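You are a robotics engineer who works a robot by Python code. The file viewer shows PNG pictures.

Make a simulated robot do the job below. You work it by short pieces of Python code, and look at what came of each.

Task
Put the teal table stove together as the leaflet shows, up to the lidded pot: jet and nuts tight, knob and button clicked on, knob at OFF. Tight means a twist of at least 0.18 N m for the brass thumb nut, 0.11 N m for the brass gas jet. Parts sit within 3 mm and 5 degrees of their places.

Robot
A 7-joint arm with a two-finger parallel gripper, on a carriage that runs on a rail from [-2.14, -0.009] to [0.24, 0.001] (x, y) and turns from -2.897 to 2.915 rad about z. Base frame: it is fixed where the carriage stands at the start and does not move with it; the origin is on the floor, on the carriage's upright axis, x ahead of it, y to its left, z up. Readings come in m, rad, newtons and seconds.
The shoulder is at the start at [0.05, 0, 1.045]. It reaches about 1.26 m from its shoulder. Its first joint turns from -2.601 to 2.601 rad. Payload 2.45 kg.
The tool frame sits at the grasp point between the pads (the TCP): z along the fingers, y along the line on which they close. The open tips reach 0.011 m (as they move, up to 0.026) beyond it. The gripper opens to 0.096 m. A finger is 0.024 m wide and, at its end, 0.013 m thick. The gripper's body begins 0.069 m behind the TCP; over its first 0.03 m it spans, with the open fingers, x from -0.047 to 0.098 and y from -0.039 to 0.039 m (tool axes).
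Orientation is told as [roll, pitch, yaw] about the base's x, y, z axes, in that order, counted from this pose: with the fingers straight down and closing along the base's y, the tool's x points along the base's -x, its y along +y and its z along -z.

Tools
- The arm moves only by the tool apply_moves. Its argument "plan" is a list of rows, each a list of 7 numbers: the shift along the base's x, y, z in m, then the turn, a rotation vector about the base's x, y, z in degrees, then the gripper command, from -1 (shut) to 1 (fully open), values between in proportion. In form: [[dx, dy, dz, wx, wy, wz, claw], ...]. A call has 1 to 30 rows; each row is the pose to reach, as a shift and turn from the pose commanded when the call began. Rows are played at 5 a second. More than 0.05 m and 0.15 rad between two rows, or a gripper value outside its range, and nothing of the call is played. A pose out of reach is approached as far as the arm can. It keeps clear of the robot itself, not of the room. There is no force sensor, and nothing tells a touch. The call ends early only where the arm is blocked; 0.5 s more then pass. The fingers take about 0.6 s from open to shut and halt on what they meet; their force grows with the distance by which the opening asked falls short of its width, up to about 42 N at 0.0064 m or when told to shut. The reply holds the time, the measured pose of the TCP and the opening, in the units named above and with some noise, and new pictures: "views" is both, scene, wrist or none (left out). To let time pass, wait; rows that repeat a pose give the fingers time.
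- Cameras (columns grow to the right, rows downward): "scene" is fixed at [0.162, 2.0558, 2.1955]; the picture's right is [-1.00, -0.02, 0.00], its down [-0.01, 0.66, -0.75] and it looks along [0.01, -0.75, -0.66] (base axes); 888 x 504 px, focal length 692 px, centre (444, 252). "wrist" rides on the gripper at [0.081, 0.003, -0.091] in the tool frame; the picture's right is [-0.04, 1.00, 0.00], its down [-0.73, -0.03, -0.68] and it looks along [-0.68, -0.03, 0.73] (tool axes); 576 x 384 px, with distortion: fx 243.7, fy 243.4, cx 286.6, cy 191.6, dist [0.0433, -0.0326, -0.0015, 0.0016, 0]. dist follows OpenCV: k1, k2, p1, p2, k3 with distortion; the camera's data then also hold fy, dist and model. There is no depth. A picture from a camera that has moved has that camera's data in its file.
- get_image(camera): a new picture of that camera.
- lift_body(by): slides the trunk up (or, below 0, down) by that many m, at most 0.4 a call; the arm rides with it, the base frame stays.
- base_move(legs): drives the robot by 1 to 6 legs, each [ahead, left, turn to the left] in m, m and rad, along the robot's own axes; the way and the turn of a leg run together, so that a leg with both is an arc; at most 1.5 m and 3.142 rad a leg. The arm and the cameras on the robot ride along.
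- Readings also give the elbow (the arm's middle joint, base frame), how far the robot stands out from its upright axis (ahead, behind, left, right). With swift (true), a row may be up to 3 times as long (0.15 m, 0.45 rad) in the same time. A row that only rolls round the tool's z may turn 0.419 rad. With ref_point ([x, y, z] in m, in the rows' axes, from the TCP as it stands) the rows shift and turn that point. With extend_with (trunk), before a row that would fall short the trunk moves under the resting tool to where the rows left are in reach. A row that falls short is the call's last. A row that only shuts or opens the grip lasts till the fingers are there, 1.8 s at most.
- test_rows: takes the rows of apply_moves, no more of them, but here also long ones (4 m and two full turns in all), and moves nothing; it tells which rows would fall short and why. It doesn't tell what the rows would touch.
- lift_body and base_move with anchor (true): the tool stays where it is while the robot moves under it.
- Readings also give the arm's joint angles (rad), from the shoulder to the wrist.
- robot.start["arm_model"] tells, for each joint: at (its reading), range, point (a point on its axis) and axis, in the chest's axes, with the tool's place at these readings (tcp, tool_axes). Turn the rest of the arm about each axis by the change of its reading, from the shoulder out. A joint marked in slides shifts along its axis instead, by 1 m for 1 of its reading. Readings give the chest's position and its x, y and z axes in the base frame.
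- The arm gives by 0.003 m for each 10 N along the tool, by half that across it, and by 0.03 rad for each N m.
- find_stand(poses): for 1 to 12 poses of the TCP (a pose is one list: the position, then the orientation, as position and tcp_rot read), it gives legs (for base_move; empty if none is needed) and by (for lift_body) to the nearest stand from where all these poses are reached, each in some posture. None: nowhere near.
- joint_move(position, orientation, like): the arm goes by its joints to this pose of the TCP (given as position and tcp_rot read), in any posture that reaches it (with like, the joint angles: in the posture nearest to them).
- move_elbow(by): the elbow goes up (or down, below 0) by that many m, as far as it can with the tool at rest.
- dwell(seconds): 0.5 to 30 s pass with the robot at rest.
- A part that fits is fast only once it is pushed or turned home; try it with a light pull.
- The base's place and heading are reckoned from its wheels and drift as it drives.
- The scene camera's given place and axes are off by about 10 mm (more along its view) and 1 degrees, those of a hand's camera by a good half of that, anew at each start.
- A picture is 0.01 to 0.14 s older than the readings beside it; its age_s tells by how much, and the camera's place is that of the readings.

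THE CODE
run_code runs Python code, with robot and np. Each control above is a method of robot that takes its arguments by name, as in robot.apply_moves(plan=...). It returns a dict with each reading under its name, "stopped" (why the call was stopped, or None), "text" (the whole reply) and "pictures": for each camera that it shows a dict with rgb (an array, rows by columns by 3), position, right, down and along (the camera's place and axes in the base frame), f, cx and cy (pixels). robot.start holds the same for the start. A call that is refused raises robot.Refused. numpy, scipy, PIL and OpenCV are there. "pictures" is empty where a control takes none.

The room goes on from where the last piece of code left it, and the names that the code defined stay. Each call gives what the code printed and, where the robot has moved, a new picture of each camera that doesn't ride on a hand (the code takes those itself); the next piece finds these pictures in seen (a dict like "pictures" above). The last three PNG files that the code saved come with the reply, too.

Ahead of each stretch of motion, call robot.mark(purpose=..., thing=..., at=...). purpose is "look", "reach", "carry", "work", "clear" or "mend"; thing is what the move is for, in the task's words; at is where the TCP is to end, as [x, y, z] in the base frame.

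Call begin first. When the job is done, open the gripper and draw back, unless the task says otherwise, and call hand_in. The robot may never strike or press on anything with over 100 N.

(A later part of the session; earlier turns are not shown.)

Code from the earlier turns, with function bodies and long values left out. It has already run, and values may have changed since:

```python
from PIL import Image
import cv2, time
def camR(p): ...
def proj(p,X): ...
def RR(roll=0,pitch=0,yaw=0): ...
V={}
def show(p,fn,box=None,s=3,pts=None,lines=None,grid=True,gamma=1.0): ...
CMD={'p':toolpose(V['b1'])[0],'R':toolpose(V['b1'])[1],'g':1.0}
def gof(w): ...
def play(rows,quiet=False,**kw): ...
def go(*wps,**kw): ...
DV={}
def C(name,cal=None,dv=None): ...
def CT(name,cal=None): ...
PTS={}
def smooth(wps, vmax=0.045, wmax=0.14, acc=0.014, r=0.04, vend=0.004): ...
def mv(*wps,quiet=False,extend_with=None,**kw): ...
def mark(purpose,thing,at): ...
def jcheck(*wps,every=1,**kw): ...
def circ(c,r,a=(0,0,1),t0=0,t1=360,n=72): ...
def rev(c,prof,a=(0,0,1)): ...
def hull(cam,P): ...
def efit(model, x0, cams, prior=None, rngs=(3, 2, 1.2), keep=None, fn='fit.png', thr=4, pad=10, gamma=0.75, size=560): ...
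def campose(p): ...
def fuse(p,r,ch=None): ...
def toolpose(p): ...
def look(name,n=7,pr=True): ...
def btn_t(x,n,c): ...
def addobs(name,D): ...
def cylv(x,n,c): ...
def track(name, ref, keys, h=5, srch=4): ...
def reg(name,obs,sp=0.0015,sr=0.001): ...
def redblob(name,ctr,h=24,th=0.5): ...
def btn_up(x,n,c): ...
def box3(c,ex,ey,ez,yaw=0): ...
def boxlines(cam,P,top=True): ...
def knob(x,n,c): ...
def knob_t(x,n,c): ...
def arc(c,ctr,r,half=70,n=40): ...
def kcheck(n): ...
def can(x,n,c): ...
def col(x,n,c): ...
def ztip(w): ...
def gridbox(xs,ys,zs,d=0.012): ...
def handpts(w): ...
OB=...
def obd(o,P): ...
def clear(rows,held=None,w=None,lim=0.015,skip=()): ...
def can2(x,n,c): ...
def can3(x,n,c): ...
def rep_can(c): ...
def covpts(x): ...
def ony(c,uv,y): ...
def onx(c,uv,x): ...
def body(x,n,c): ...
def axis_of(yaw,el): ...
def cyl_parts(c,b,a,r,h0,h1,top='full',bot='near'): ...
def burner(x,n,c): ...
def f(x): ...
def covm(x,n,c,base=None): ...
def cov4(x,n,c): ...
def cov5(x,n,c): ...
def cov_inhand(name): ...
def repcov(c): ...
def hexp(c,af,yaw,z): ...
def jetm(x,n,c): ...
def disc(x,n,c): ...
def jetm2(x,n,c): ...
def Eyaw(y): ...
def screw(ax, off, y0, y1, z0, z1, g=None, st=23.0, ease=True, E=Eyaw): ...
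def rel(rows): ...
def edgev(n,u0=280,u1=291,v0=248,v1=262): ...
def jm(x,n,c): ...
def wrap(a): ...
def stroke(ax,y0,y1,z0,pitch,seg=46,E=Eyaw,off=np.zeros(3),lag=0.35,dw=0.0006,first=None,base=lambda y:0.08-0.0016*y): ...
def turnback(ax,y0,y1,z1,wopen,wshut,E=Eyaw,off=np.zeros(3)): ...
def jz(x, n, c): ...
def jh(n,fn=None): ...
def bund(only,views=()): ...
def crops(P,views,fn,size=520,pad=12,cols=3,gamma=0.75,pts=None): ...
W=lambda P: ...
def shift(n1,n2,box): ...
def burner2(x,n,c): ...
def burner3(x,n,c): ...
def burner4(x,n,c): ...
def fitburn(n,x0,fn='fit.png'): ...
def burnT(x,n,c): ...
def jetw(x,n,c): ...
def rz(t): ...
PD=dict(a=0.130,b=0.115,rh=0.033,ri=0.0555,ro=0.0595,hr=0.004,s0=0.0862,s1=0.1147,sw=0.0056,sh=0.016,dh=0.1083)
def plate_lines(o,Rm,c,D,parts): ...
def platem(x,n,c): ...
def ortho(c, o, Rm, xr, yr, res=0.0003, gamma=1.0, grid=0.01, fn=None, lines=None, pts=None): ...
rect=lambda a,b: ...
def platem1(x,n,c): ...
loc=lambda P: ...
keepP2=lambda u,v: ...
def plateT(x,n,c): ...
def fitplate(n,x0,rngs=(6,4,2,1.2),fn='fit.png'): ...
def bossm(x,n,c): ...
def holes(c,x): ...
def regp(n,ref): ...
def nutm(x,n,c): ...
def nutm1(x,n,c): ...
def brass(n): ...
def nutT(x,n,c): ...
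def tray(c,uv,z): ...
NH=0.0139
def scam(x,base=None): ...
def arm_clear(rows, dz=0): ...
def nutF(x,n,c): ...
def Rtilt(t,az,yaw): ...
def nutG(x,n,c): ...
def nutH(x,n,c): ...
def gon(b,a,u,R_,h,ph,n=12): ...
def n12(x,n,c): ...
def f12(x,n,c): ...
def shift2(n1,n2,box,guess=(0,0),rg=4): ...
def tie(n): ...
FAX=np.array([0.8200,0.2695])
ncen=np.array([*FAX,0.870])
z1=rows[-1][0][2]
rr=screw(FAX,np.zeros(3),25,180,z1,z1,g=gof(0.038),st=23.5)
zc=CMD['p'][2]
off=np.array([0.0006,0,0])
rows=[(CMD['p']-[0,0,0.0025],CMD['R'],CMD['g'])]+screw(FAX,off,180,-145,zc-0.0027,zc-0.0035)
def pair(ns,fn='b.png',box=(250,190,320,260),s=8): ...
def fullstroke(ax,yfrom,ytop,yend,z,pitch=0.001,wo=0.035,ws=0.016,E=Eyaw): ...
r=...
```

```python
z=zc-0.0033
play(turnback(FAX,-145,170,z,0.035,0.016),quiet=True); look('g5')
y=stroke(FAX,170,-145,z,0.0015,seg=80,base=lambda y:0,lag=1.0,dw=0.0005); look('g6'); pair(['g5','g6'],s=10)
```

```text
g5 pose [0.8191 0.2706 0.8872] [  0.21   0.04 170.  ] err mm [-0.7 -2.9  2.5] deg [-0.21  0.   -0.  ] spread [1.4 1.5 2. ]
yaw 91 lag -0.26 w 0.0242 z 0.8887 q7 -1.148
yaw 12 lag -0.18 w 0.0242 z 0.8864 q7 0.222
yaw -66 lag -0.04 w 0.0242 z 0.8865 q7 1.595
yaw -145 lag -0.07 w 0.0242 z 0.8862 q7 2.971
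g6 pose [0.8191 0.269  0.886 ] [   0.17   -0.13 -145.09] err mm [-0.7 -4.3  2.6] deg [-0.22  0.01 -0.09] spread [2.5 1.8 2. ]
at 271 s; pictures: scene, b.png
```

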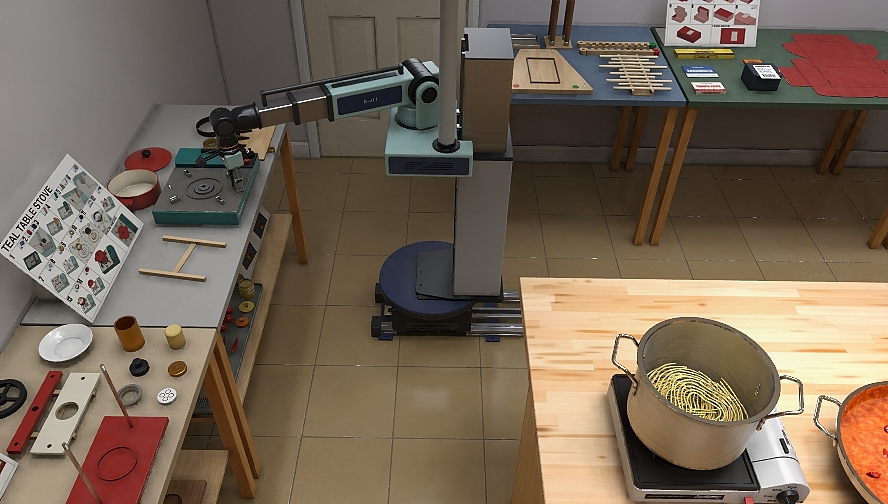

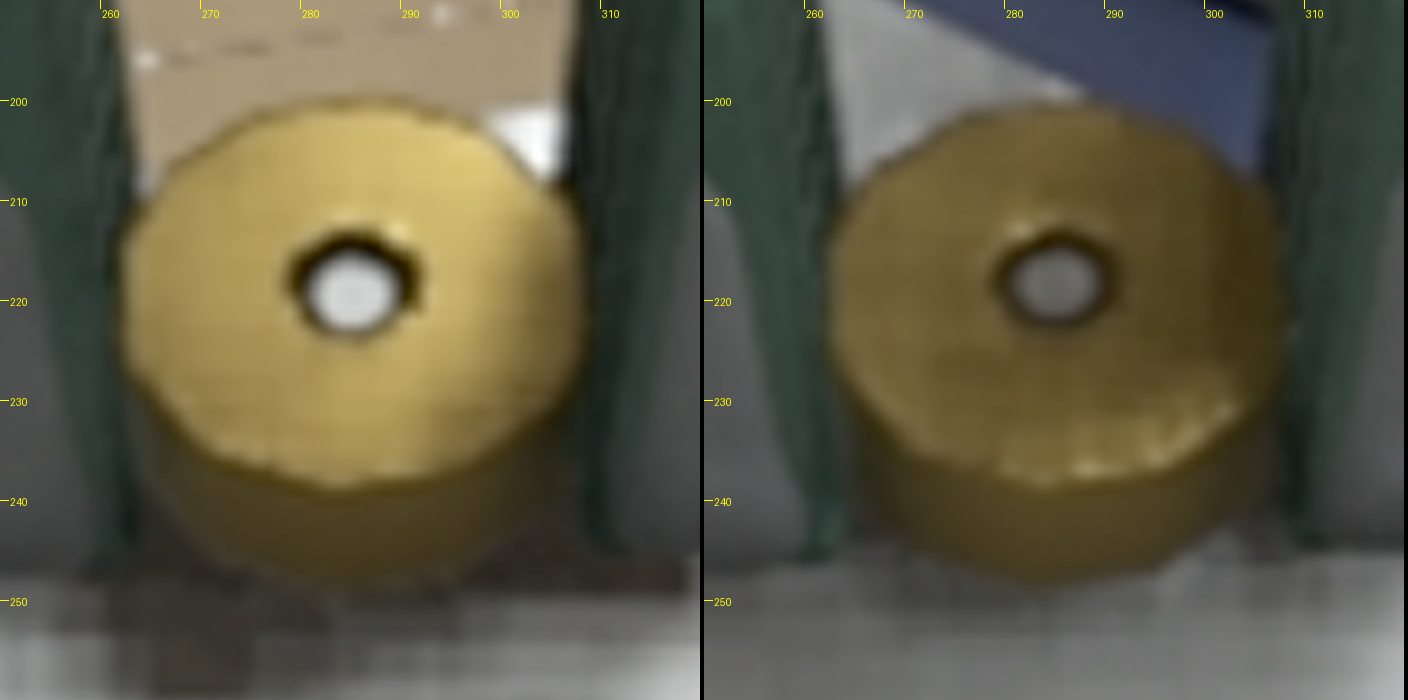

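```python
z=zc-0.0040
play(turnback(FAX,-145,170,z,0.035,0.016),quiet=True); look('g7')
y=stroke(FAX,170,-145,z,0.001,seg=23,first=108,base=lambda y:0,lag=1.2,dw=0.0005); look('g8'); pair(['g7','g8'],s=10)
```

```text
g7 pose [0.8189 0.271  0.8872] [  0.18   0.08 169.87] err mm [-0.9 -2.4  3.3] deg [-0.19 -0.05 -0.13] spread [2.3 1.2 2.5]
yaw 62 lag 0.05 w 0.0242 z 0.8875 q7 -0.644
yaw 39 lag -0.33 w 0.0242 z 0.8864 q7 -0.237
yaw 16 lag -0.07 w 0.0242 z 0.8876 q7 0.161
yaw -7 lag -0.10 w 0.0242 z 0.8870 q7 0.559
yaw -30 lag 0.61 w 0.0245 z 0.8855 q7 0.949
yaw -53 lag 0.75 w 0.0259 z 0.8867 q7 1.351
resistance
g8 pose [0.8205 0.2701 0.8864] [  0.32  -0.3  -52.27] err mm [ 0.7 -2.3  3. ] deg [-0.05 -0.44  0.73] spread [2.2 0.7 1.3]
at 281 s; pictures: scene, b.png
```

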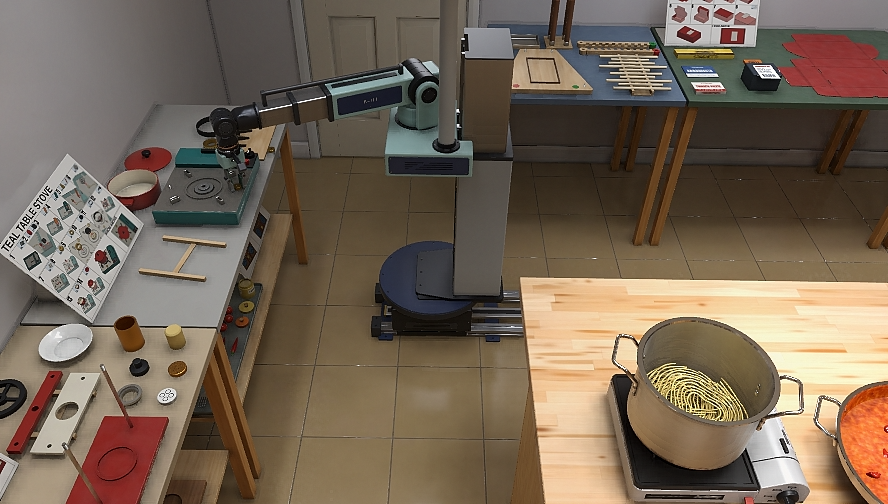

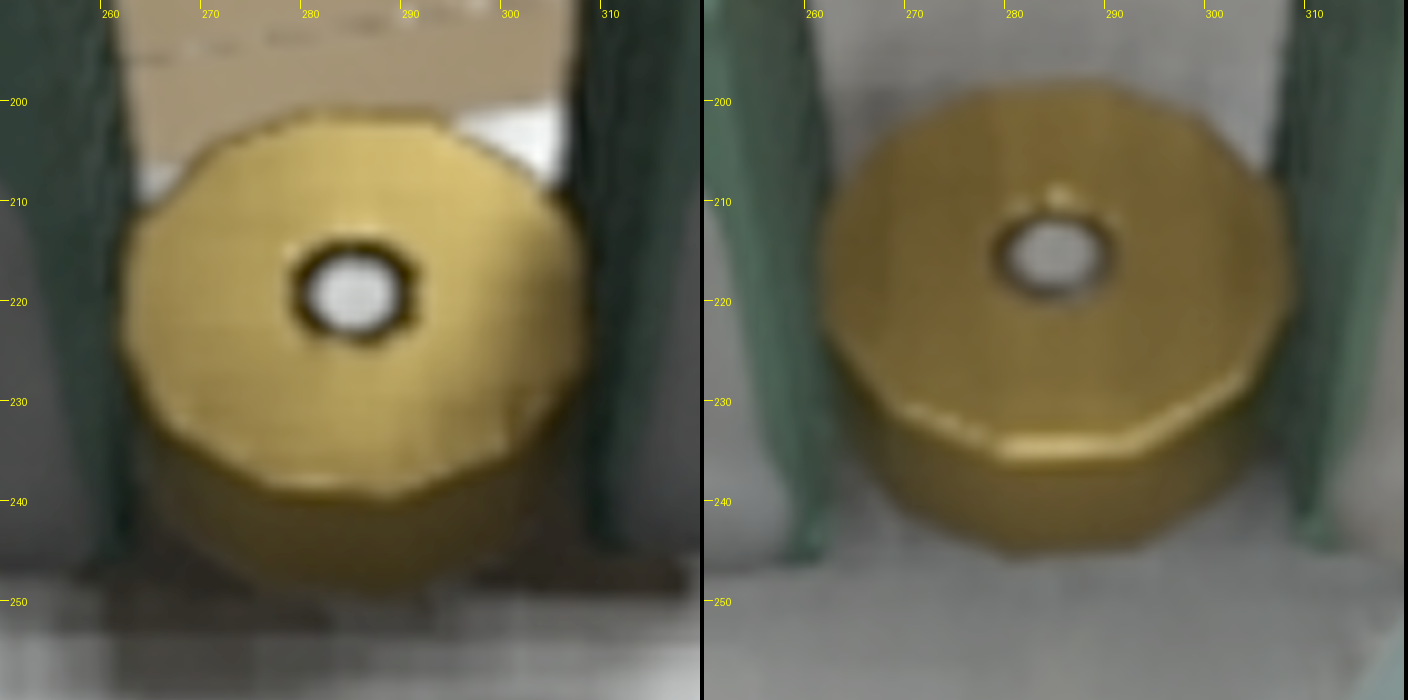

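```python
OB['fnut']=('c',0.82,0.2695,0.013,0.8712); OB.pop('fstud')
mark('clear','brass thumb nut',CMD['p']+[0,0,0.04])
go(dict(g=gof(0.040)))
N1=np.array([0.7791,-0.0351]); pn=np.r_[N1,0.8283]-np.array([0.0,-0.003,0.0025])
wps=[dict(p=CMD['p']+[0,0,0.04],r=0.025),dict(p=[pn[0]-0.002,pn[1]+0.02,0.925],R=RR(0,0,-4),r=0.05),dict(p=pn+[0,0,0.018],R=RR(0,0,0))]
rows=smooth(wps); clear(rows,lim=0.015); jcheck(*wps)
mark('reach','brass thumb nut',pn)
play(rows)
look('n4'); show(V['n4'],'a.png',None,2)
c=C('n4')
x=efit(n12,[*N1,0.01285,np.radians(-6.5),0.0100],{'n4':c},prior=[.003,.003,.0001,.5,.0001],thr=2,rngs=(4,2,1.2)); print(np.degrees(x[3]),c['tR'].T@(np.r_[x[:2],0.8132]-c['tp']))
```

```text
t 281.3 cmd [0.8198 0.2725 0.8834] [  0.   0. -53.] read [0.8201, 0.2697, 0.8866] [ -0.23  -0.06 -52.77] w 0.0407 q [-0.438, 1.569, 0.086, 0.086, -0.002, -1.571, 1.361]
clearance mm (row of 12): {'plate': (14.3, 0), 'fnut': (6.5, 0), 'nut1': (8.9, 11)}
12 rows; min [-0.44  1.49  0.04  0.04  0.   -1.64 -0.06] max [ 0.06  1.64  0.09  0.09  0.   -1.49  1.37] end [ 0.06  1.49  0.04  0.04  0.   -1.49 -0.06] OK max step [0.08 0.05 0.01 0.01 0.   0.05 0.2 ]
t 284.1 cmd [ 0.7791 -0.0321  0.8438] [0. 0. 0.] read [0.7777, -0.0342, 0.8474] [ 0.34  0.06 -0.17] w 0.0407 q [0.07, 1.496, 0.037, 0.037, 0.003, -1.499, -0.066]
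n4 pose [ 0.7778 -0.0327  0.8476] [ 0.22  0.07 -0.15] err mm [-1.3 -0.6  3.8] deg [ 0.22  0.07 -0.15] spread [1.6 1.  1.6]
fit [ 0.7796 -0.036   0.0129 -0.1357  0.01  ] sd [0.0002 0.0002 0.0001 0.0605 0.0001] rms px 0.33 n 93
-7.775305302416187 [-0.0019 -0.0034  0.0344]
at 284 s; pictures: scene, a.png, fit.png
```

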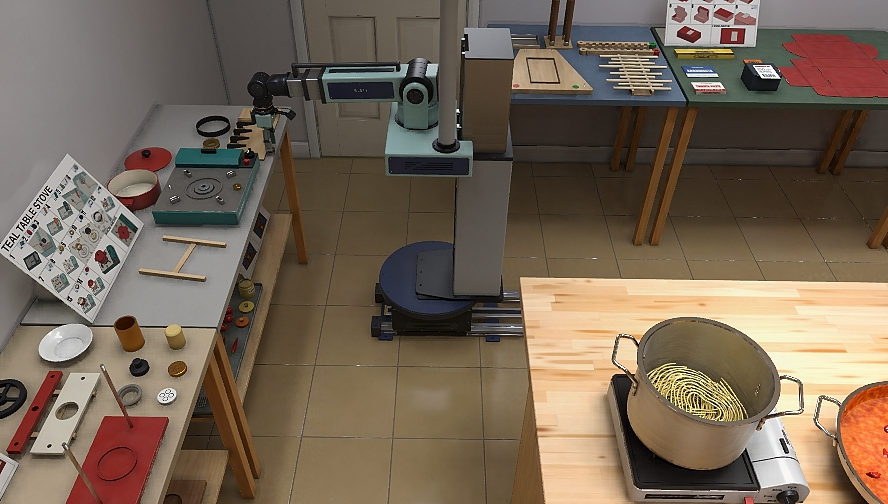

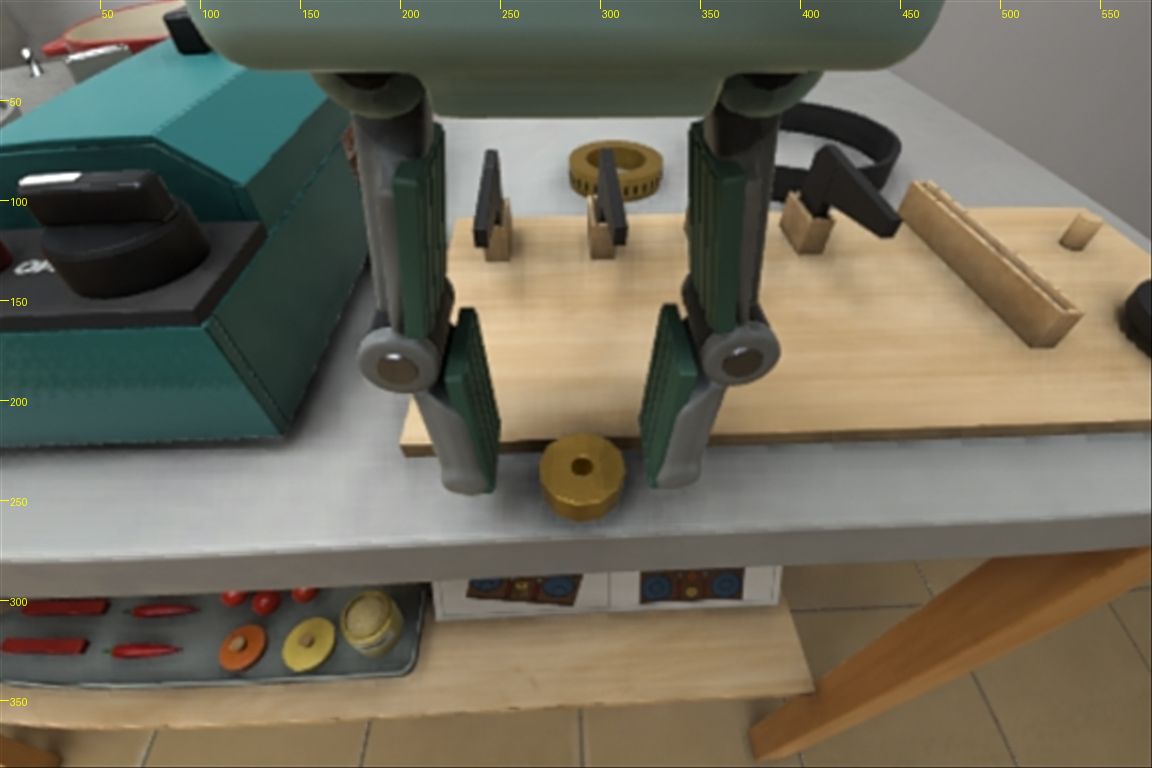

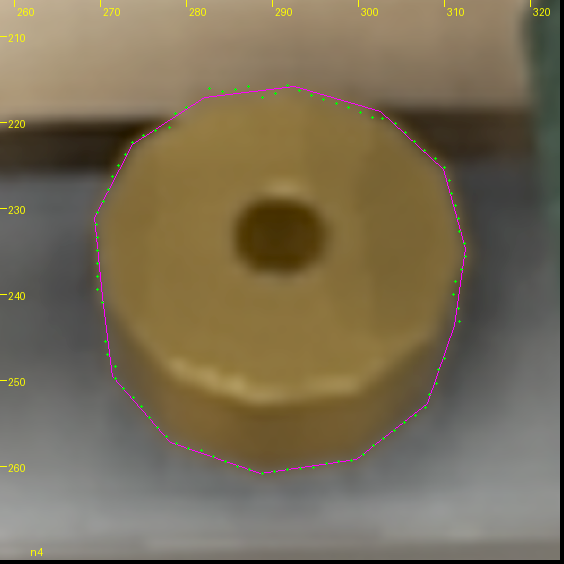

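```python
p=CMD['p']+[0.0016,-0.0022,0.8280-c['tp'][2]]
mv(dict(p=p,g=gof(0.035)),acc=0.008,vend=0.003)
go(dict(g=gof(0.016)))
look('n5')
mark('carry','brass thumb nut',[1.0367,0.27,0.89])
OB.pop('nut1')
wps=[dict(p=CMD['p']+[0.001,0,0.016],r=0.008),dict(p=CMD['p']+[0.032,0.008,0.028])]
rows=smooth(wps,acc=0.006,vend=0.006); clear(rows,held=rev([0,0,0.015],[(0.013,0),(0.013,0.014)],(0,0,1)),w=0.025,lim=0.012)
play(rows); look('n6'); pair(['n5','n6'],s=10)
```

```text
t 285.0 cmd [ 0.7807 -0.0343  0.8242] [0. 0. 0.] read [0.7795, -0.0361, 0.8278] [ 0.23  0.06 -0.17] w 0.0353 q [0.075, 1.459, 0.038, 0.038, 0.003, -1.461, -0.07]
t 286.3 cmd [ 0.7807 -0.0343  0.8242] [0. 0. 0.] read [0.7796, -0.0362, 0.8276] [ 0.23  0.06 -0.17] w 0.0239 q [0.075, 1.459, 0.038, 0.038, 0.003, -1.461, -0.07]
n5 pose [ 0.7789 -0.0351  0.8275] [ 0.21  0.1  -0.16] err mm [-1.8 -0.8  3.4] deg [ 0.21  0.1  -0.16] spread [0.6 1.  1.5]
clearance mm (row of 5): {'table': (4.9, 0), 'board': (1.7, 0), 'held:table': (1.7, 0), 'held:board': (0.5, 0)}
t 287.7 cmd [ 0.8127 -0.0263  0.8522] [0. 0. 0.] read [0.8121, -0.0292, 0.8545] [ 0.23  0.11 -0.17] w 0.0239 q [0.058, 1.513, 0.054, 0.054, 0.003, -1.517, -0.052]
n6 pose [ 0.8125 -0.0282  0.8548] [ 0.2   0.16 -0.22] err mm [-0.2 -1.9  2.7] deg [ 0.2   0.16 -0.22] spread [1.7 0.6 1.6]
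at 288 s; pictures: scene, b.png
```

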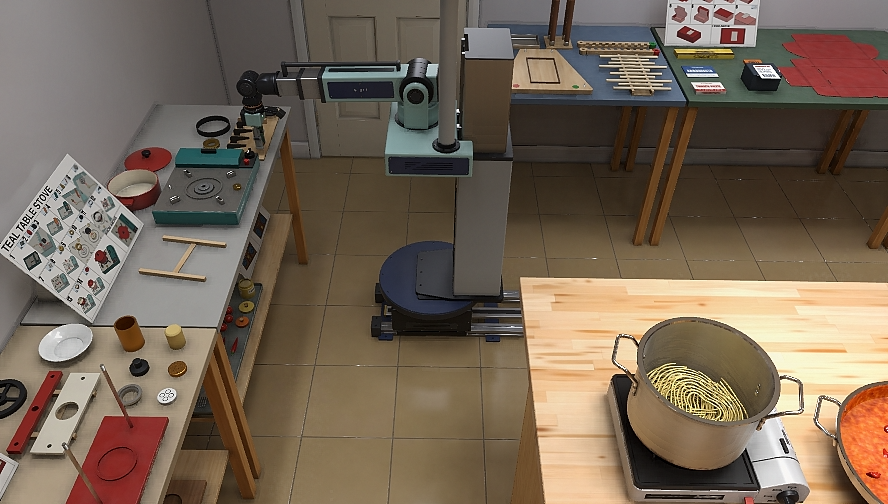

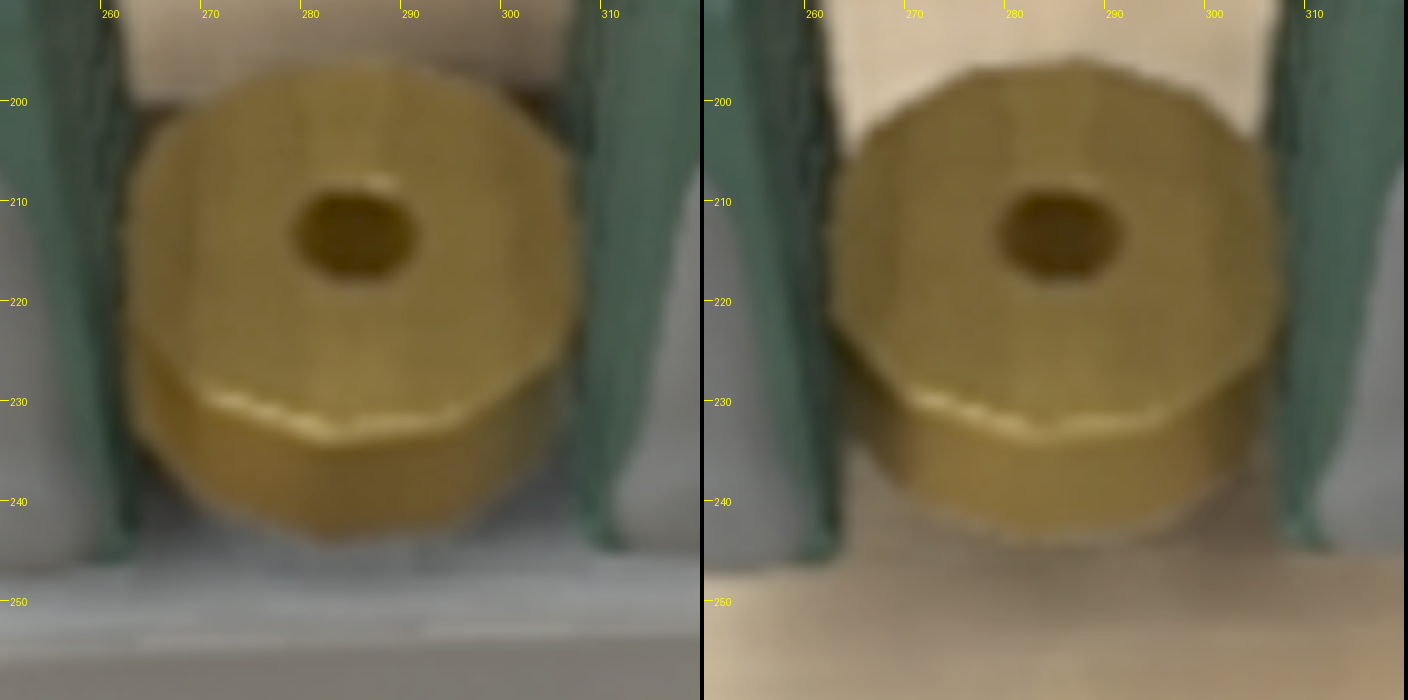

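```python
Nt=tray(CT('n6'),(285.5,213.3),0.0145); print(Nt)
HELD=rev(Nt,[(0.013,0),(0.013,NH)],(0,0,1))[::4]
Y0=110; Rn=RR(0,0,Y0); ph=PTS['rstud']+[0,0,0.0045]-Rn@(Nt+[0,0,NH])-Eyaw(Y0); print(ph)
wps=[dict(p=[0.820,-0.022,0.945],R=RR(0,0,12),r=0.035),dict(p=[ph[0]-0.015,ph[1]-0.02,0.945],R=RR(0,0,Y0-6),r=0.03),dict(p=ph,R=Rn)]
rows=smooth(wps); clear(rows,held=HELD,w=0.024,lim=0.02); jcheck(*wps)
r=play(rows)
look('n7'); show(V['n7'],'a.png',None,2,pts=proj(C('n7'),np.array([PTS['rstud'],[*PTS['rstud'][:2],0.8568]])))
```

```text
[-0.0009 -0.0003  0.0145]
[1.0366 0.2728 0.8999]
clearance mm (row of 18): {'rstud': (9.7, 17), 'held:rstud': (8.3, 17), 'held:plate': (17.2, 17), 'plate': (19.7, 17)}
18 rows; min [-0.33  1.54  0.05  0.05  0.   -1.67 -1.59] max [ 0.05  1.67  0.19  0.19  0.   -1.54 -0.09] end [-0.33  1.59  0.19  0.19  0.   -1.59 -1.59] OK max step [0.04 0.07 0.01 0.01 0.   0.07 0.11]
t 291.7 cmd [1.0366 0.2728 0.8999] [  0.   0. 110.] read [1.0347, 0.2698, 0.902] [  0.23   0.17 110.01] w 0.0239 q [-0.328, 1.588, 0.187, 0.187, -0.002, -1.592, -1.59]
n7 pose [1.0351 0.2718 0.9013] [  0.2    0.11 110.02] err mm [-1.5 -1.   1.4] deg [-0.17  0.15  0.02] spread [2.  1.1 2.9]
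at 292 s; pictures: scene, a.png
```

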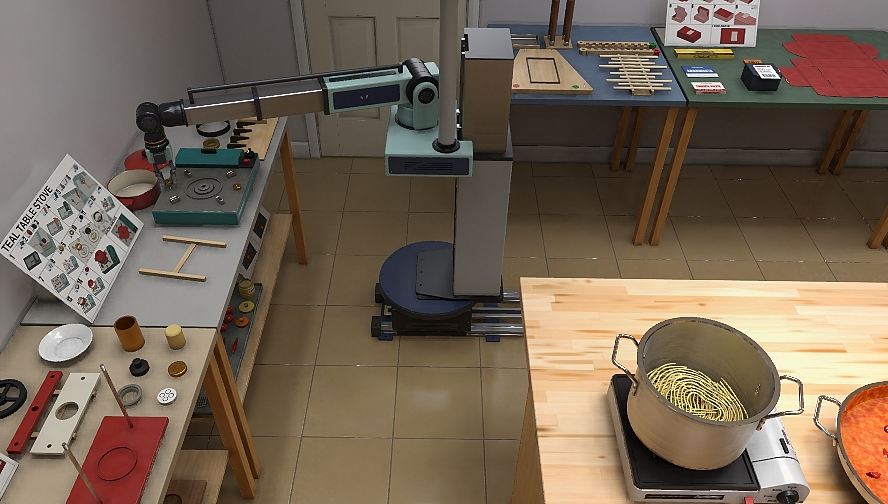

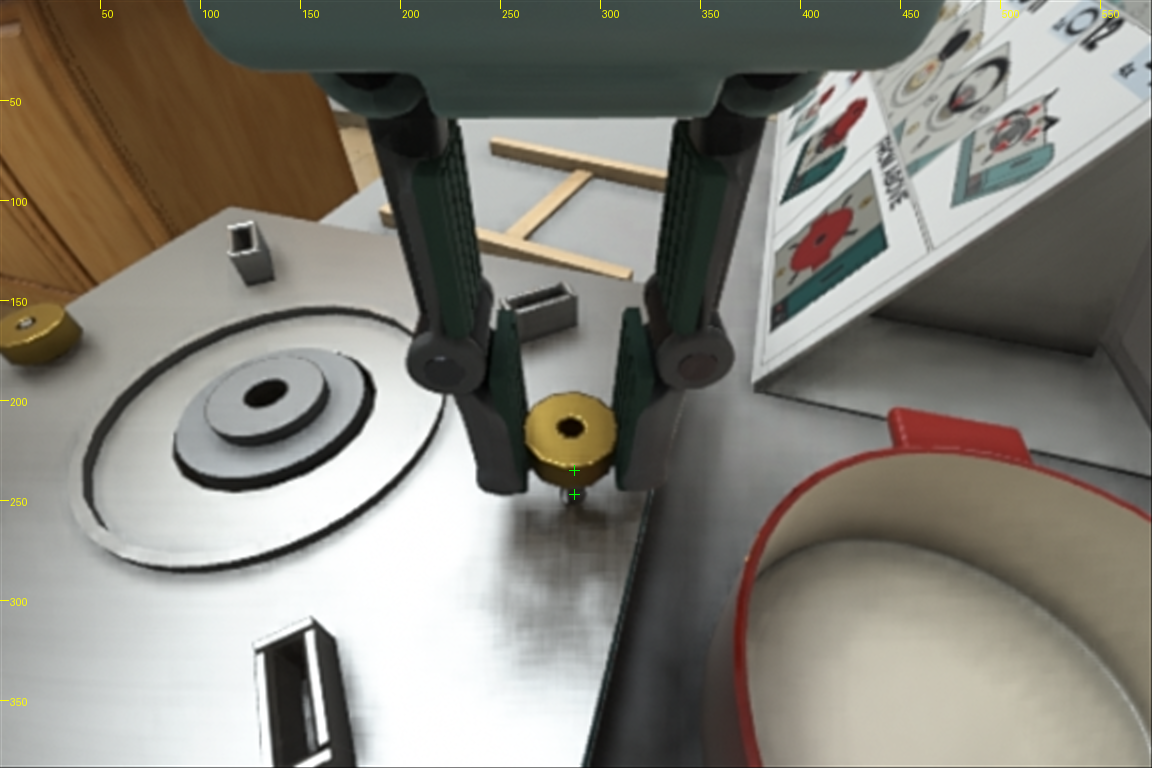

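```python
PO=np.array([0.9282,0.2701,0.8568]); PR=rz(np.radians(0.02))
def fingermask(w):
    # True where neither fingers nor hand hide the picture
    h=w/2; ct=CT('n7'); polys=[]
    for s in (1,-1):
        z=ztip(w)
        for P in (gridbox((-0.013,0.013),(s*(h-0.001),s*(h+0.0145)),(z-0.045,z+0.001),0.01),gridbox((-0.015,0.015),(s*(h+0.003),s*(h+0.024)),(z-0.058,z-0.036),0.01),np.vstack([gridbox((-0.014,0.014),(s*(h+0.003),s*(h+0.02)),(z-0.05,z-0.049),0.01),gridbox((-0.014,0.014),(s*0.012,s*0.03),(-0.07,-0.069),0.01)])):
            polys.append(cv2.convexHull(proj(ct,P).astype(np.float32)).astype(np.int32))
    M=np.ones((384,576),np.uint8)
    for p in polys: cv2.fillPoly(M,[p],0)
    M[:40,88:475]=0; M[:62,150:415]=0; M[:3]=0; M[-3:]=0; M[:,:3]=0; M[:,-3:]=0
    return cv2.erode(M,np.ones((3,3),np.uint8))>0
def keeper(name,extra=None):
    M=fingermask(V[name]['r']['grip_width'])
    return lambda u,v:(0<=u<575 and 0<=v<383) and M[int(v),int(u)] and (extra is None or extra(u,v))
def sockets(c,which,top=True):
    L=[]
    for k in which:
        ang={'RL':45,'FL':135,'FR':225,'RR':315}[k]; Rm=PR@rz(np.radians(ang))
        P=np.array([[a,b,h] for a in (0.0857,0.1143) for b in (-0.006,0.006) for h in (0,0.016)])@Rm.T+PO
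        if (((P-c['position'])@camR(c))[:,2]>0.03).all(): L.append(hull(c,P))
    return L
def regplate(name,parts=('ring',),sock=(),boss=True,extra=None,fn='fit.png',rngs=(3,2,1.2),sp=0.002):
    def m(x,n,c):
        cc=C(name,dv=x); L=plate_lines(PO,PR,cc,PD,parts)+sockets(cc,sock)
        if boss: L+=[proj(cc,circ(PTS['boss'],0.0179)),proj(cc,circ(PTS['boss'],0.0064))]
        return L
    x=efit(m,np.zeros(6),{name:C(name)},prior=[.0012]*3+[sp]*3,keep={name:keeper(name,extra)},fn=fn,size=800,thr=2.5,rngs=rngs)
    DV[name]=x; c=C(name); print('tp',c['tp'],'err',((c['tp']-V[name]['cmd']['p'])*1e3).round(1)); return c
c=regplate('n7',sock=('FL','RL','RR'),extra=lambda u,v:not(258<u<312 and 192<v<250))
nb=c['tp']+c['tR']@(Nt+[0,0,NH]); print('stud-nut',(PTS['rstud']-nb)*1e3, 'fstud px',proj(c,PTS['fstud']))
show(V['n7'],'a.png',(255,190,320,262),11,gamma=0.8,pts=proj(c,np.array([PTS['rstud'],[*PTS['rstud'][:2],0.8568]])),lines=[proj(c,circ([*PTS['rstud'][:2],0.8568],0.0025)),proj(c,circ(PO+[0.108,0,0],0.004))]);
```

```text
fit [ 0.0001 -0.0007 -0.0023  0.0006 -0.0009  0.0006] sd [0.0011 0.0018 0.001  0.0002 0.0001 0.0004] rms px 0.36 n 801
tp [1.0357 0.2708 0.9018] err [-0.9 -2.   2. ]
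stud-nut [ 1.1073 -1.5181 -3.3696] fstud px [[ 13.1362 161.0838]]
at 292 s; pictures: fit.png, a.png
```

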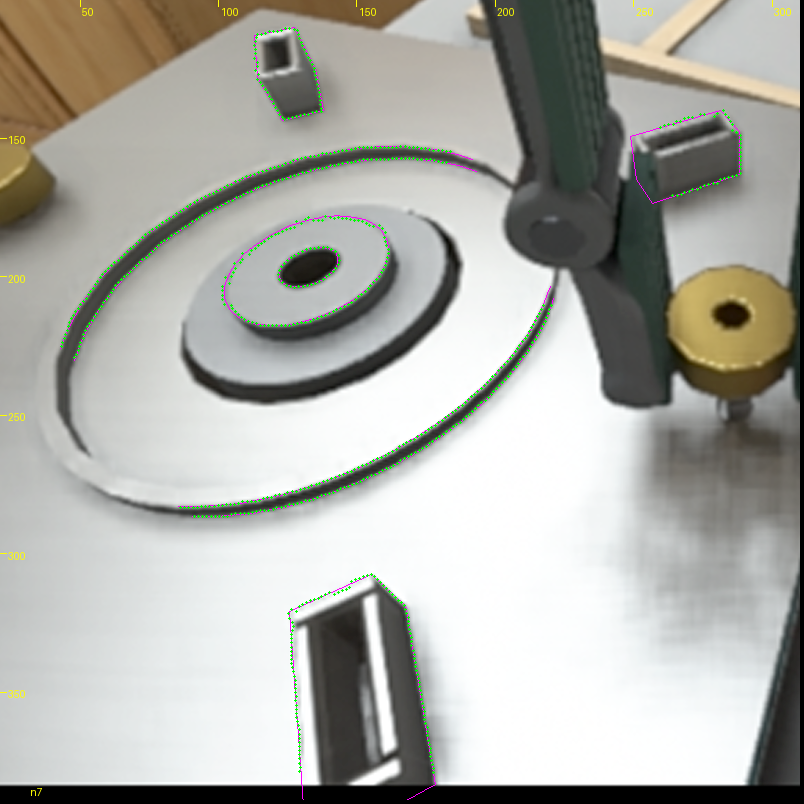

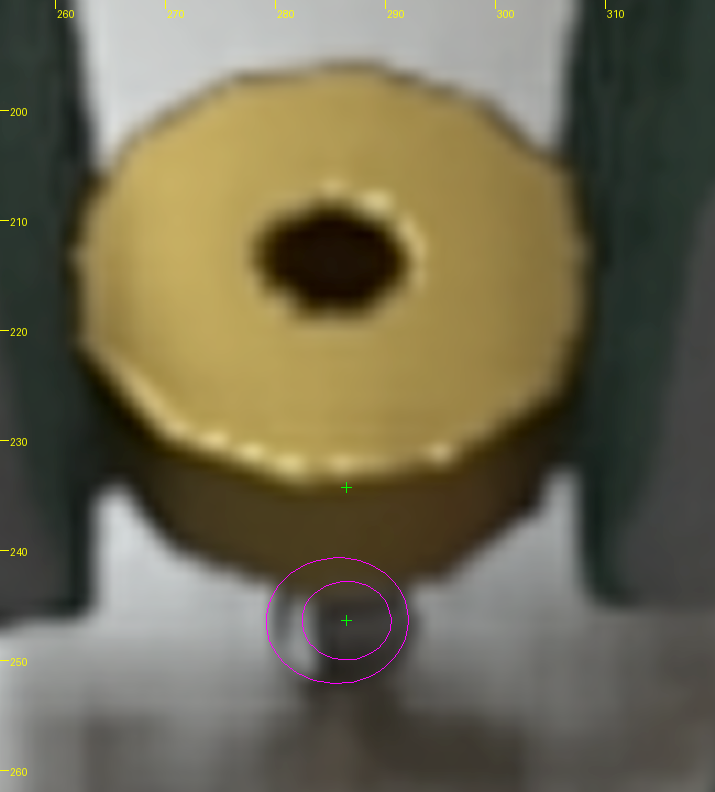

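```python
p0=CMD['p']+[0.0010,-0.0015,0]
go(dict(p=p0-[0,0,0.0008]),dict(p=p0-[0,0,0.0075],v=0.0015))
look('n8'); c=regplate('n8',sock=('FL','RL','RR'),extra=lambda u,v:not(258<u<312 and 192<v<250),fn=None)
nb=c['tp']+c['tR']@(Nt+[0,0,NH]); print('stud-nut',(PTS['rstud']-nb)*1e3); pair(['n7','n8'],s=10)
```

```text
t 293.2 cmd [1.0376 0.2713 0.8924] [  0.   0. 110.] read [1.0371, 0.2685, 0.8953] [  0.23   0.17 110.01] w 0.0239 q [-0.325, 1.581, 0.187, 0.187, -0.002, -1.585, -1.593]
n8 pose [1.0367 0.2695 0.8956] [  0.18   0.11 109.98] err mm [-0.8 -1.8  3.3] deg [-0.17  0.13 -0.02] spread [0.9 0.7 2.1]
fit [ 0.0003 -0.0003  0.001   0.0014 -0.0004  0.0004] sd [0.0013 0.0012 0.001  0.0002 0.0001 0.0003] rms px 0.38 n 813
tp [1.0382 0.2691 0.896 ] err [ 0.6 -2.2  3.6]
stud-nut [-1.3425  0.1962  2.4683]
at 293 s; pictures: scene, b.png
```

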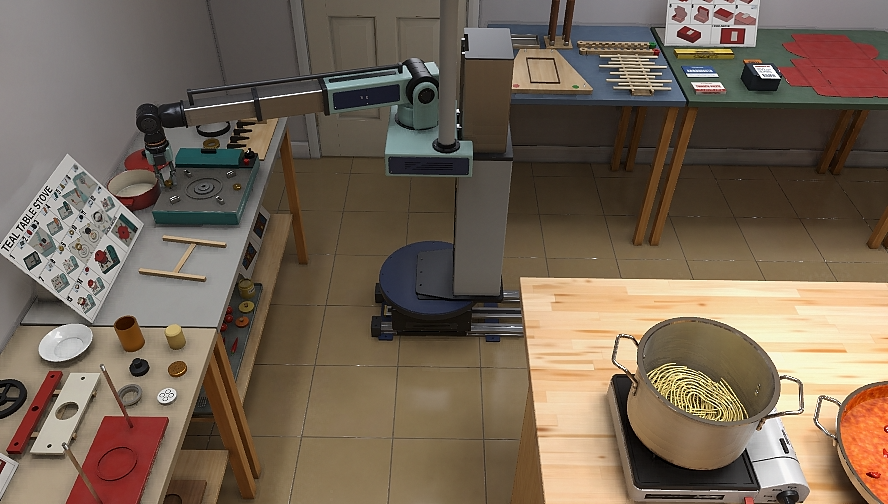

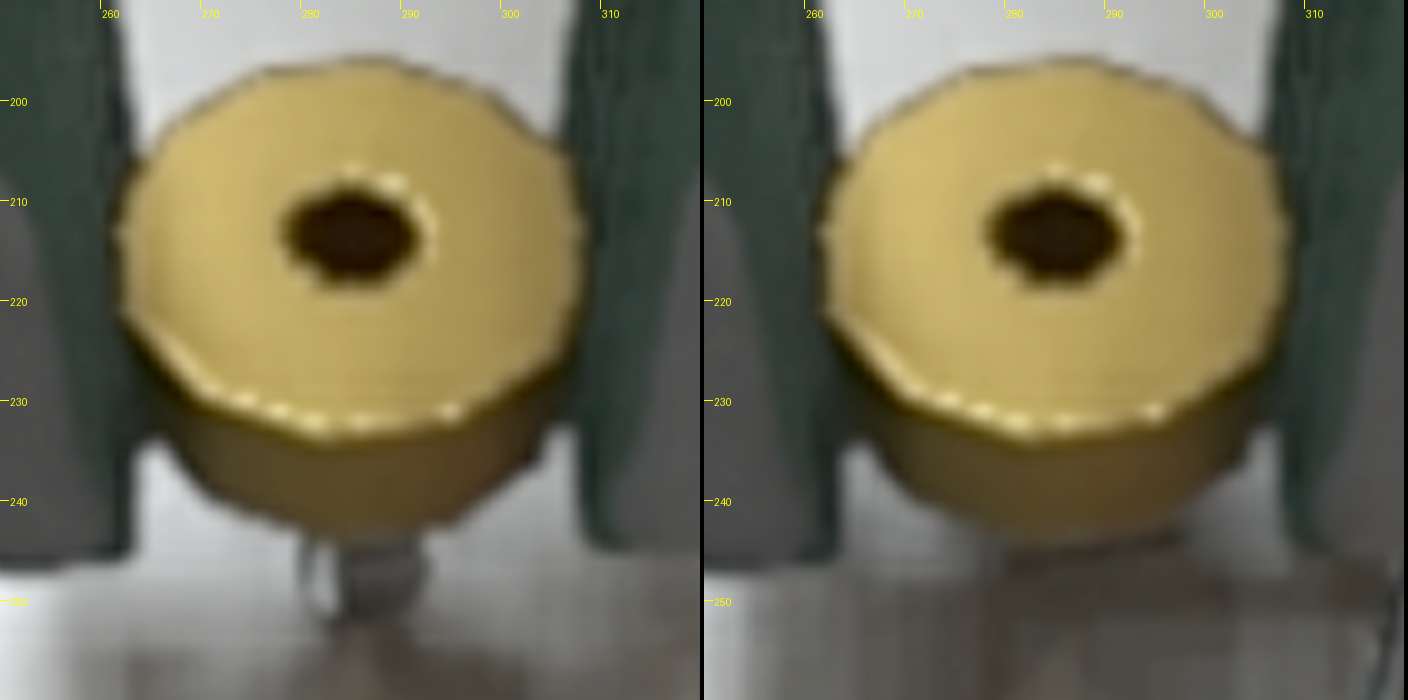

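```python
p0=CMD['p']+[-0.0009,0.0001,0]
mark('work','brass thumb nut',p0-[0,0,0.011])
go(dict(p=p0-[0,0,0.001]),dict(p=p0-[0,0,0.0092],v=0.002))
look('n9'); c=regplate('n9',sock=('FL','RL','RR'),extra=lambda u,v:not(258<u<312 and 192<v<250),fn=None)
nb=c['tp']+c['tR']@(Nt+[0,0,NH]); print('stud-nut',(PTS['rstud']-nb)*1e3); pair(['n8','n9'],s=10)
```

```text
t 294.6 cmd [1.0367 0.2714 0.8832] [  0.   0. 110.] read [1.0361, 0.2689, 0.8882] [  0.06   0.06 110.01] w 0.0239 q [-0.325, 1.573, 0.187, 0.187, 0.0, -1.573, -1.592]
n9 pose [1.0366 0.2704 0.8888] [  0.03   0.06 110.01] err mm [-0.1 -1.   5.6] deg [-0.07  0.    0.01] spread [2.2 0.6 2.5]
fit [ 0.0004 -0.0004  0.0002  0.0009 -0.0008 -0.0003] sd [0.0015 0.0012 0.0008 0.0002 0.0001 0.0003] rms px 0.34 n 841
tp [1.0375 0.2696 0.8885] err [ 0.9 -1.8  5.3]
stud-nut [-0.7596 -0.3502  9.9986]
at 295 s; pictures: scene, b.png
```

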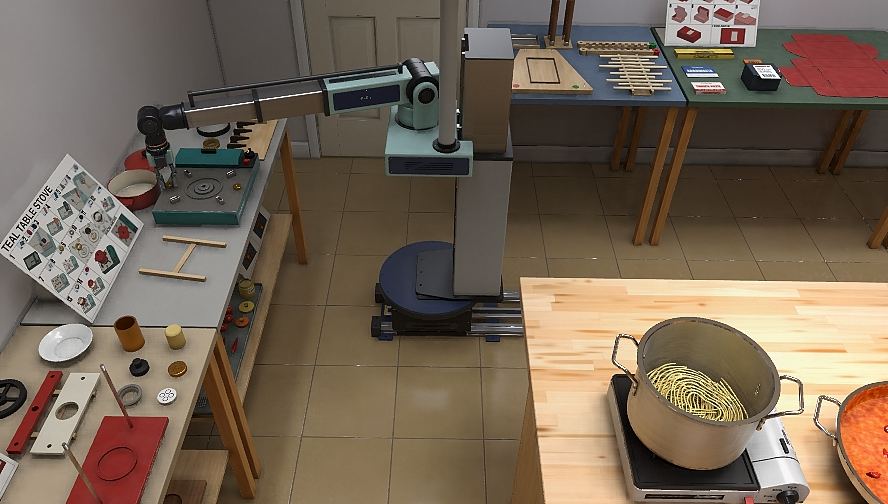

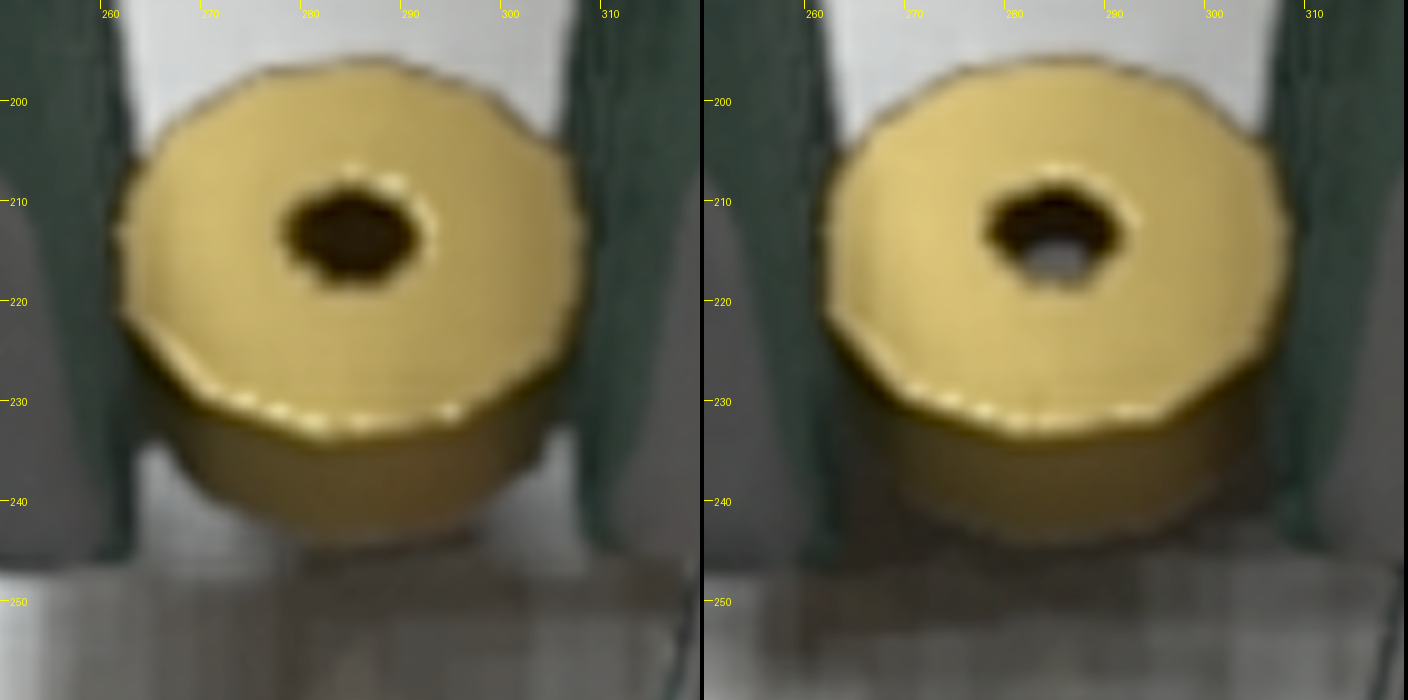

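```python
RAX=(CMD['p']+CMD['R']@np.r_[Nt[:2],0]+Eyaw(110))[:2]+[-0.0003,0.0003]; print(RAX)
z=CMD['p'][2]
r=play(screw(RAX,Nt,110,-151,z-0.0003,z-0.0012)); look('h1')
zr=0.8875
r=fullstroke(RAX,-151,164,-151,zr-0.0011); look('h2'); pair(['n9','h1','h2'])
```

```text
[1.0365 0.2691]
t 297.7 cmd [1.0373 0.2732 0.882 ] [   0.    0. -151.] read [1.0363, 0.2701, 0.8878] [  -0.06   -0.17 -150.86] w 0.0239 q [-0.326, 1.571, 0.187, 0.187, 0.0, -1.574, 2.962]
h1 pose [1.0366 0.2711 0.8875] [   0.02   -0.17 -150.88] err mm [-0.6 -2.1  5.5] deg [-0.09  0.14  0.12] spread [1.1 0.2 1.7]
w 0.0239 0.0239 lag -0.20 z 0.8885 None
h2 pose [1.035  0.2698 0.8886] [   0.28   -0.01 -151.24] err mm [-1.3 -3.2  3.6] deg [-0.26 -0.13 -0.24] spread [1.4 1.4 2.5]
at 306 s; pictures: scene, b.png
```

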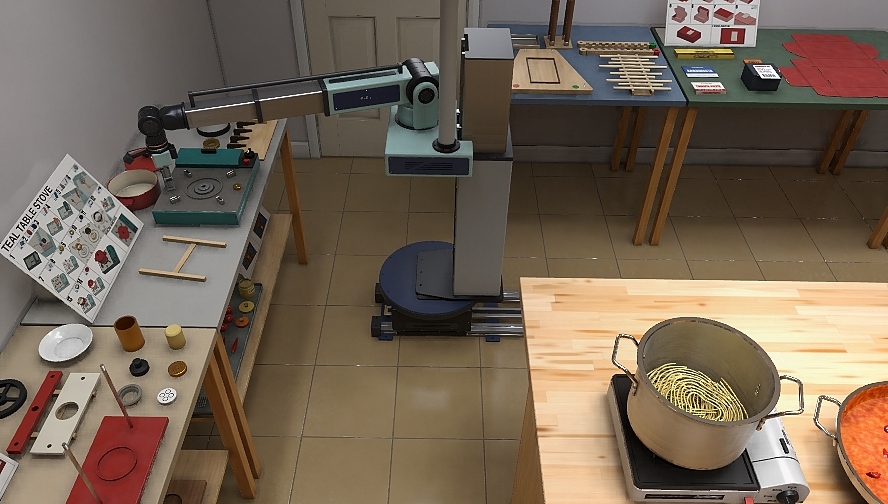

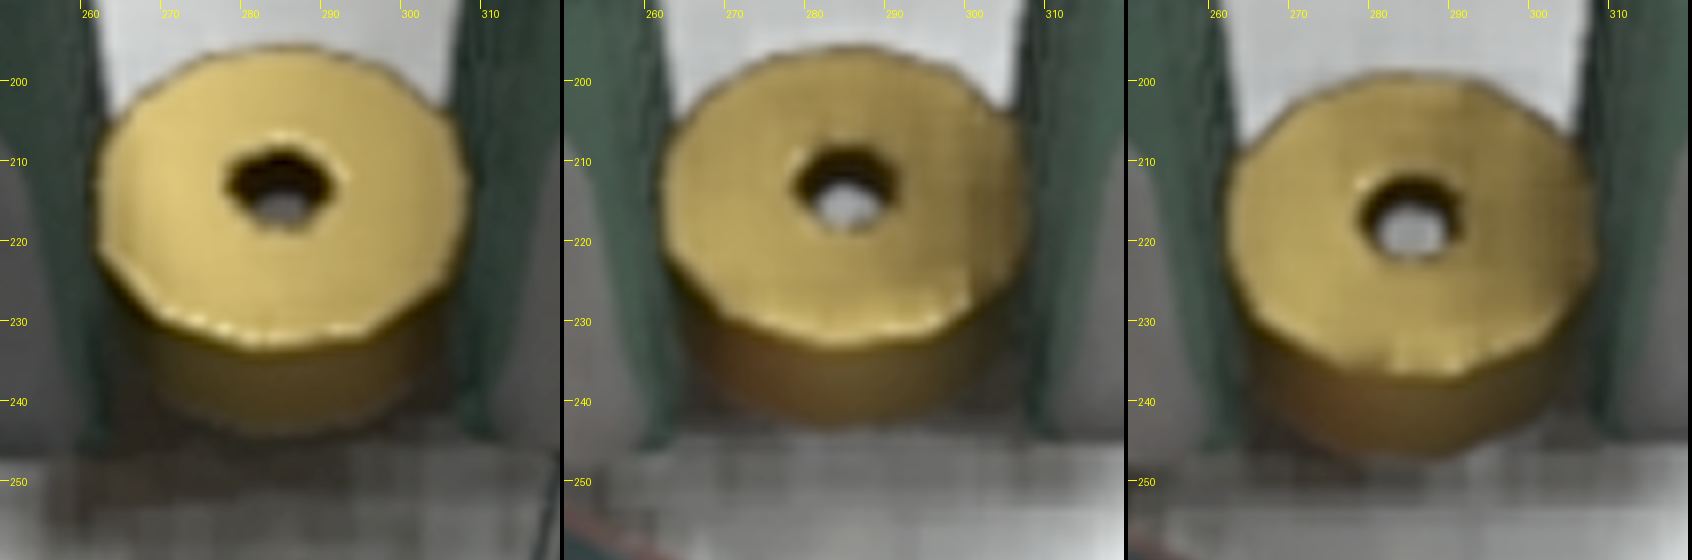

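```python
r=fullstroke(RAX,-151,164,-151,zr-0.0022); look('h3')
if abs(r['grip_width']-0.0240)<0.0005:
    r=fullstroke(RAX,-151,164,-151,zr-0.0031); look('h4'); pair(['h2','h3','h4'])
else: pair(['h2','h3'])
```

```text
w 0.0239 0.0239 lag 0.03 z 0.8878 None
h3 pose [1.036  0.2705 0.8877] [   0.16   -0.11 -150.94] err mm [-0.3 -2.5  3.7] deg [-0.19  0.02  0.06] spread [2.4 1.  1.2]
w 0.0239 0.0239 lag -0.38 z 0.8868 None
h4 pose [1.0362 0.2704 0.887 ] [   0.18   -0.03 -151.32] err mm [-0.2 -2.6  4. ] deg [-0.17 -0.06 -0.32] spread [2.9 0.6 2.2]
at 323 s; pictures: scene, b.png
```

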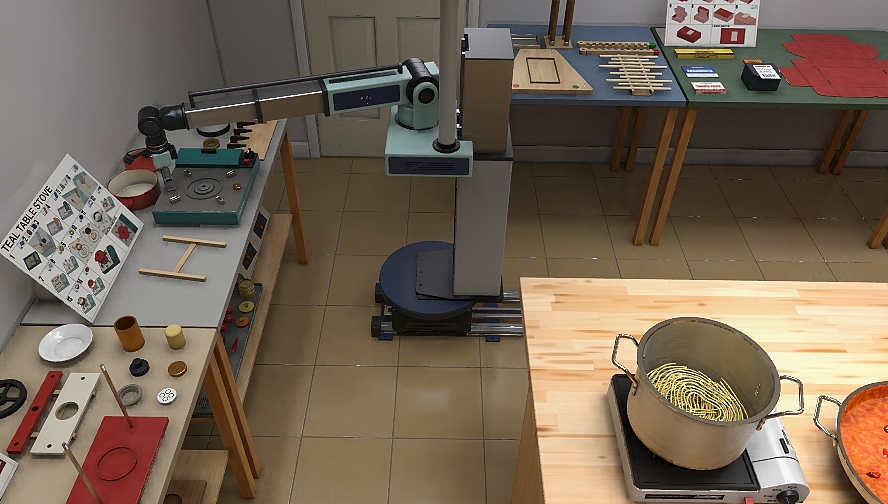

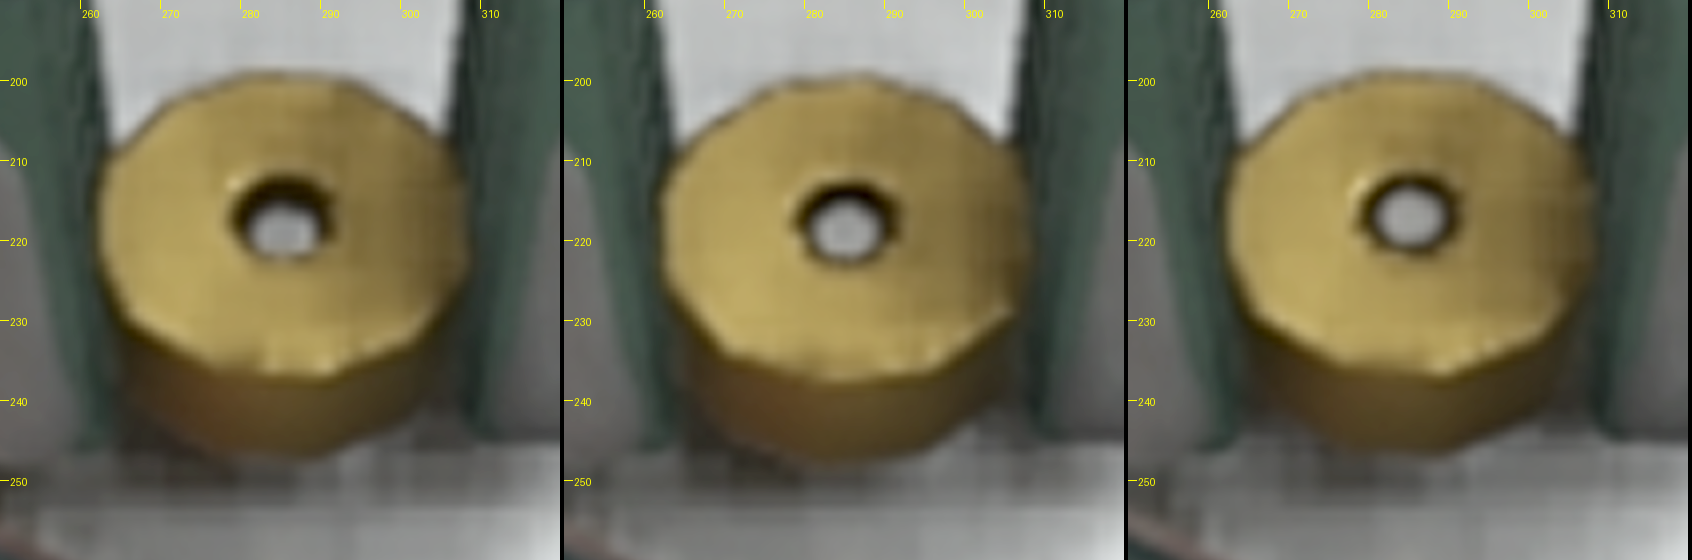

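```python
z=zr-0.0039
play(turnback(RAX,-151,164,z,0.035,0.016),quiet=True); look('h5')
y=stroke(RAX,164,-151,z,0.001,seg=20,first=215,base=lambda y:0,lag=1.2,dw=0.0006); look('h6'); pair(['h5','h6'],s=10)
```

```text
h5 pose [1.0363 0.2705 0.886 ] [  0.14   0.   164.18] err mm [-0.  -2.5  2.4] deg [-0.13  0.04  0.18] spread [1.9 0.4 1.3]
yaw -51 lag 0.12 w 0.0239 z 0.8864 q7 1.216
yaw -71 lag 0.18 w 0.0239 z 0.8864 q7 1.564
yaw -91 lag 0.30 w 0.0239 z 0.8864 q7 1.911
yaw -111 lag 0.99 w 0.0244 z 0.8864 q7 2.248
yaw -131 lag 0.59 w 0.0255 z 0.8849 q7 2.604
resistance
h6 pose [1.0354 0.2696 0.8851] [   0.18    0.04 -130.38] err mm [-0.9 -3.3  2.3] deg [-0.08 -0.17  0.62] spread [1.6 1.4 2.9]
at 334 s; pictures: scene, b.png
```

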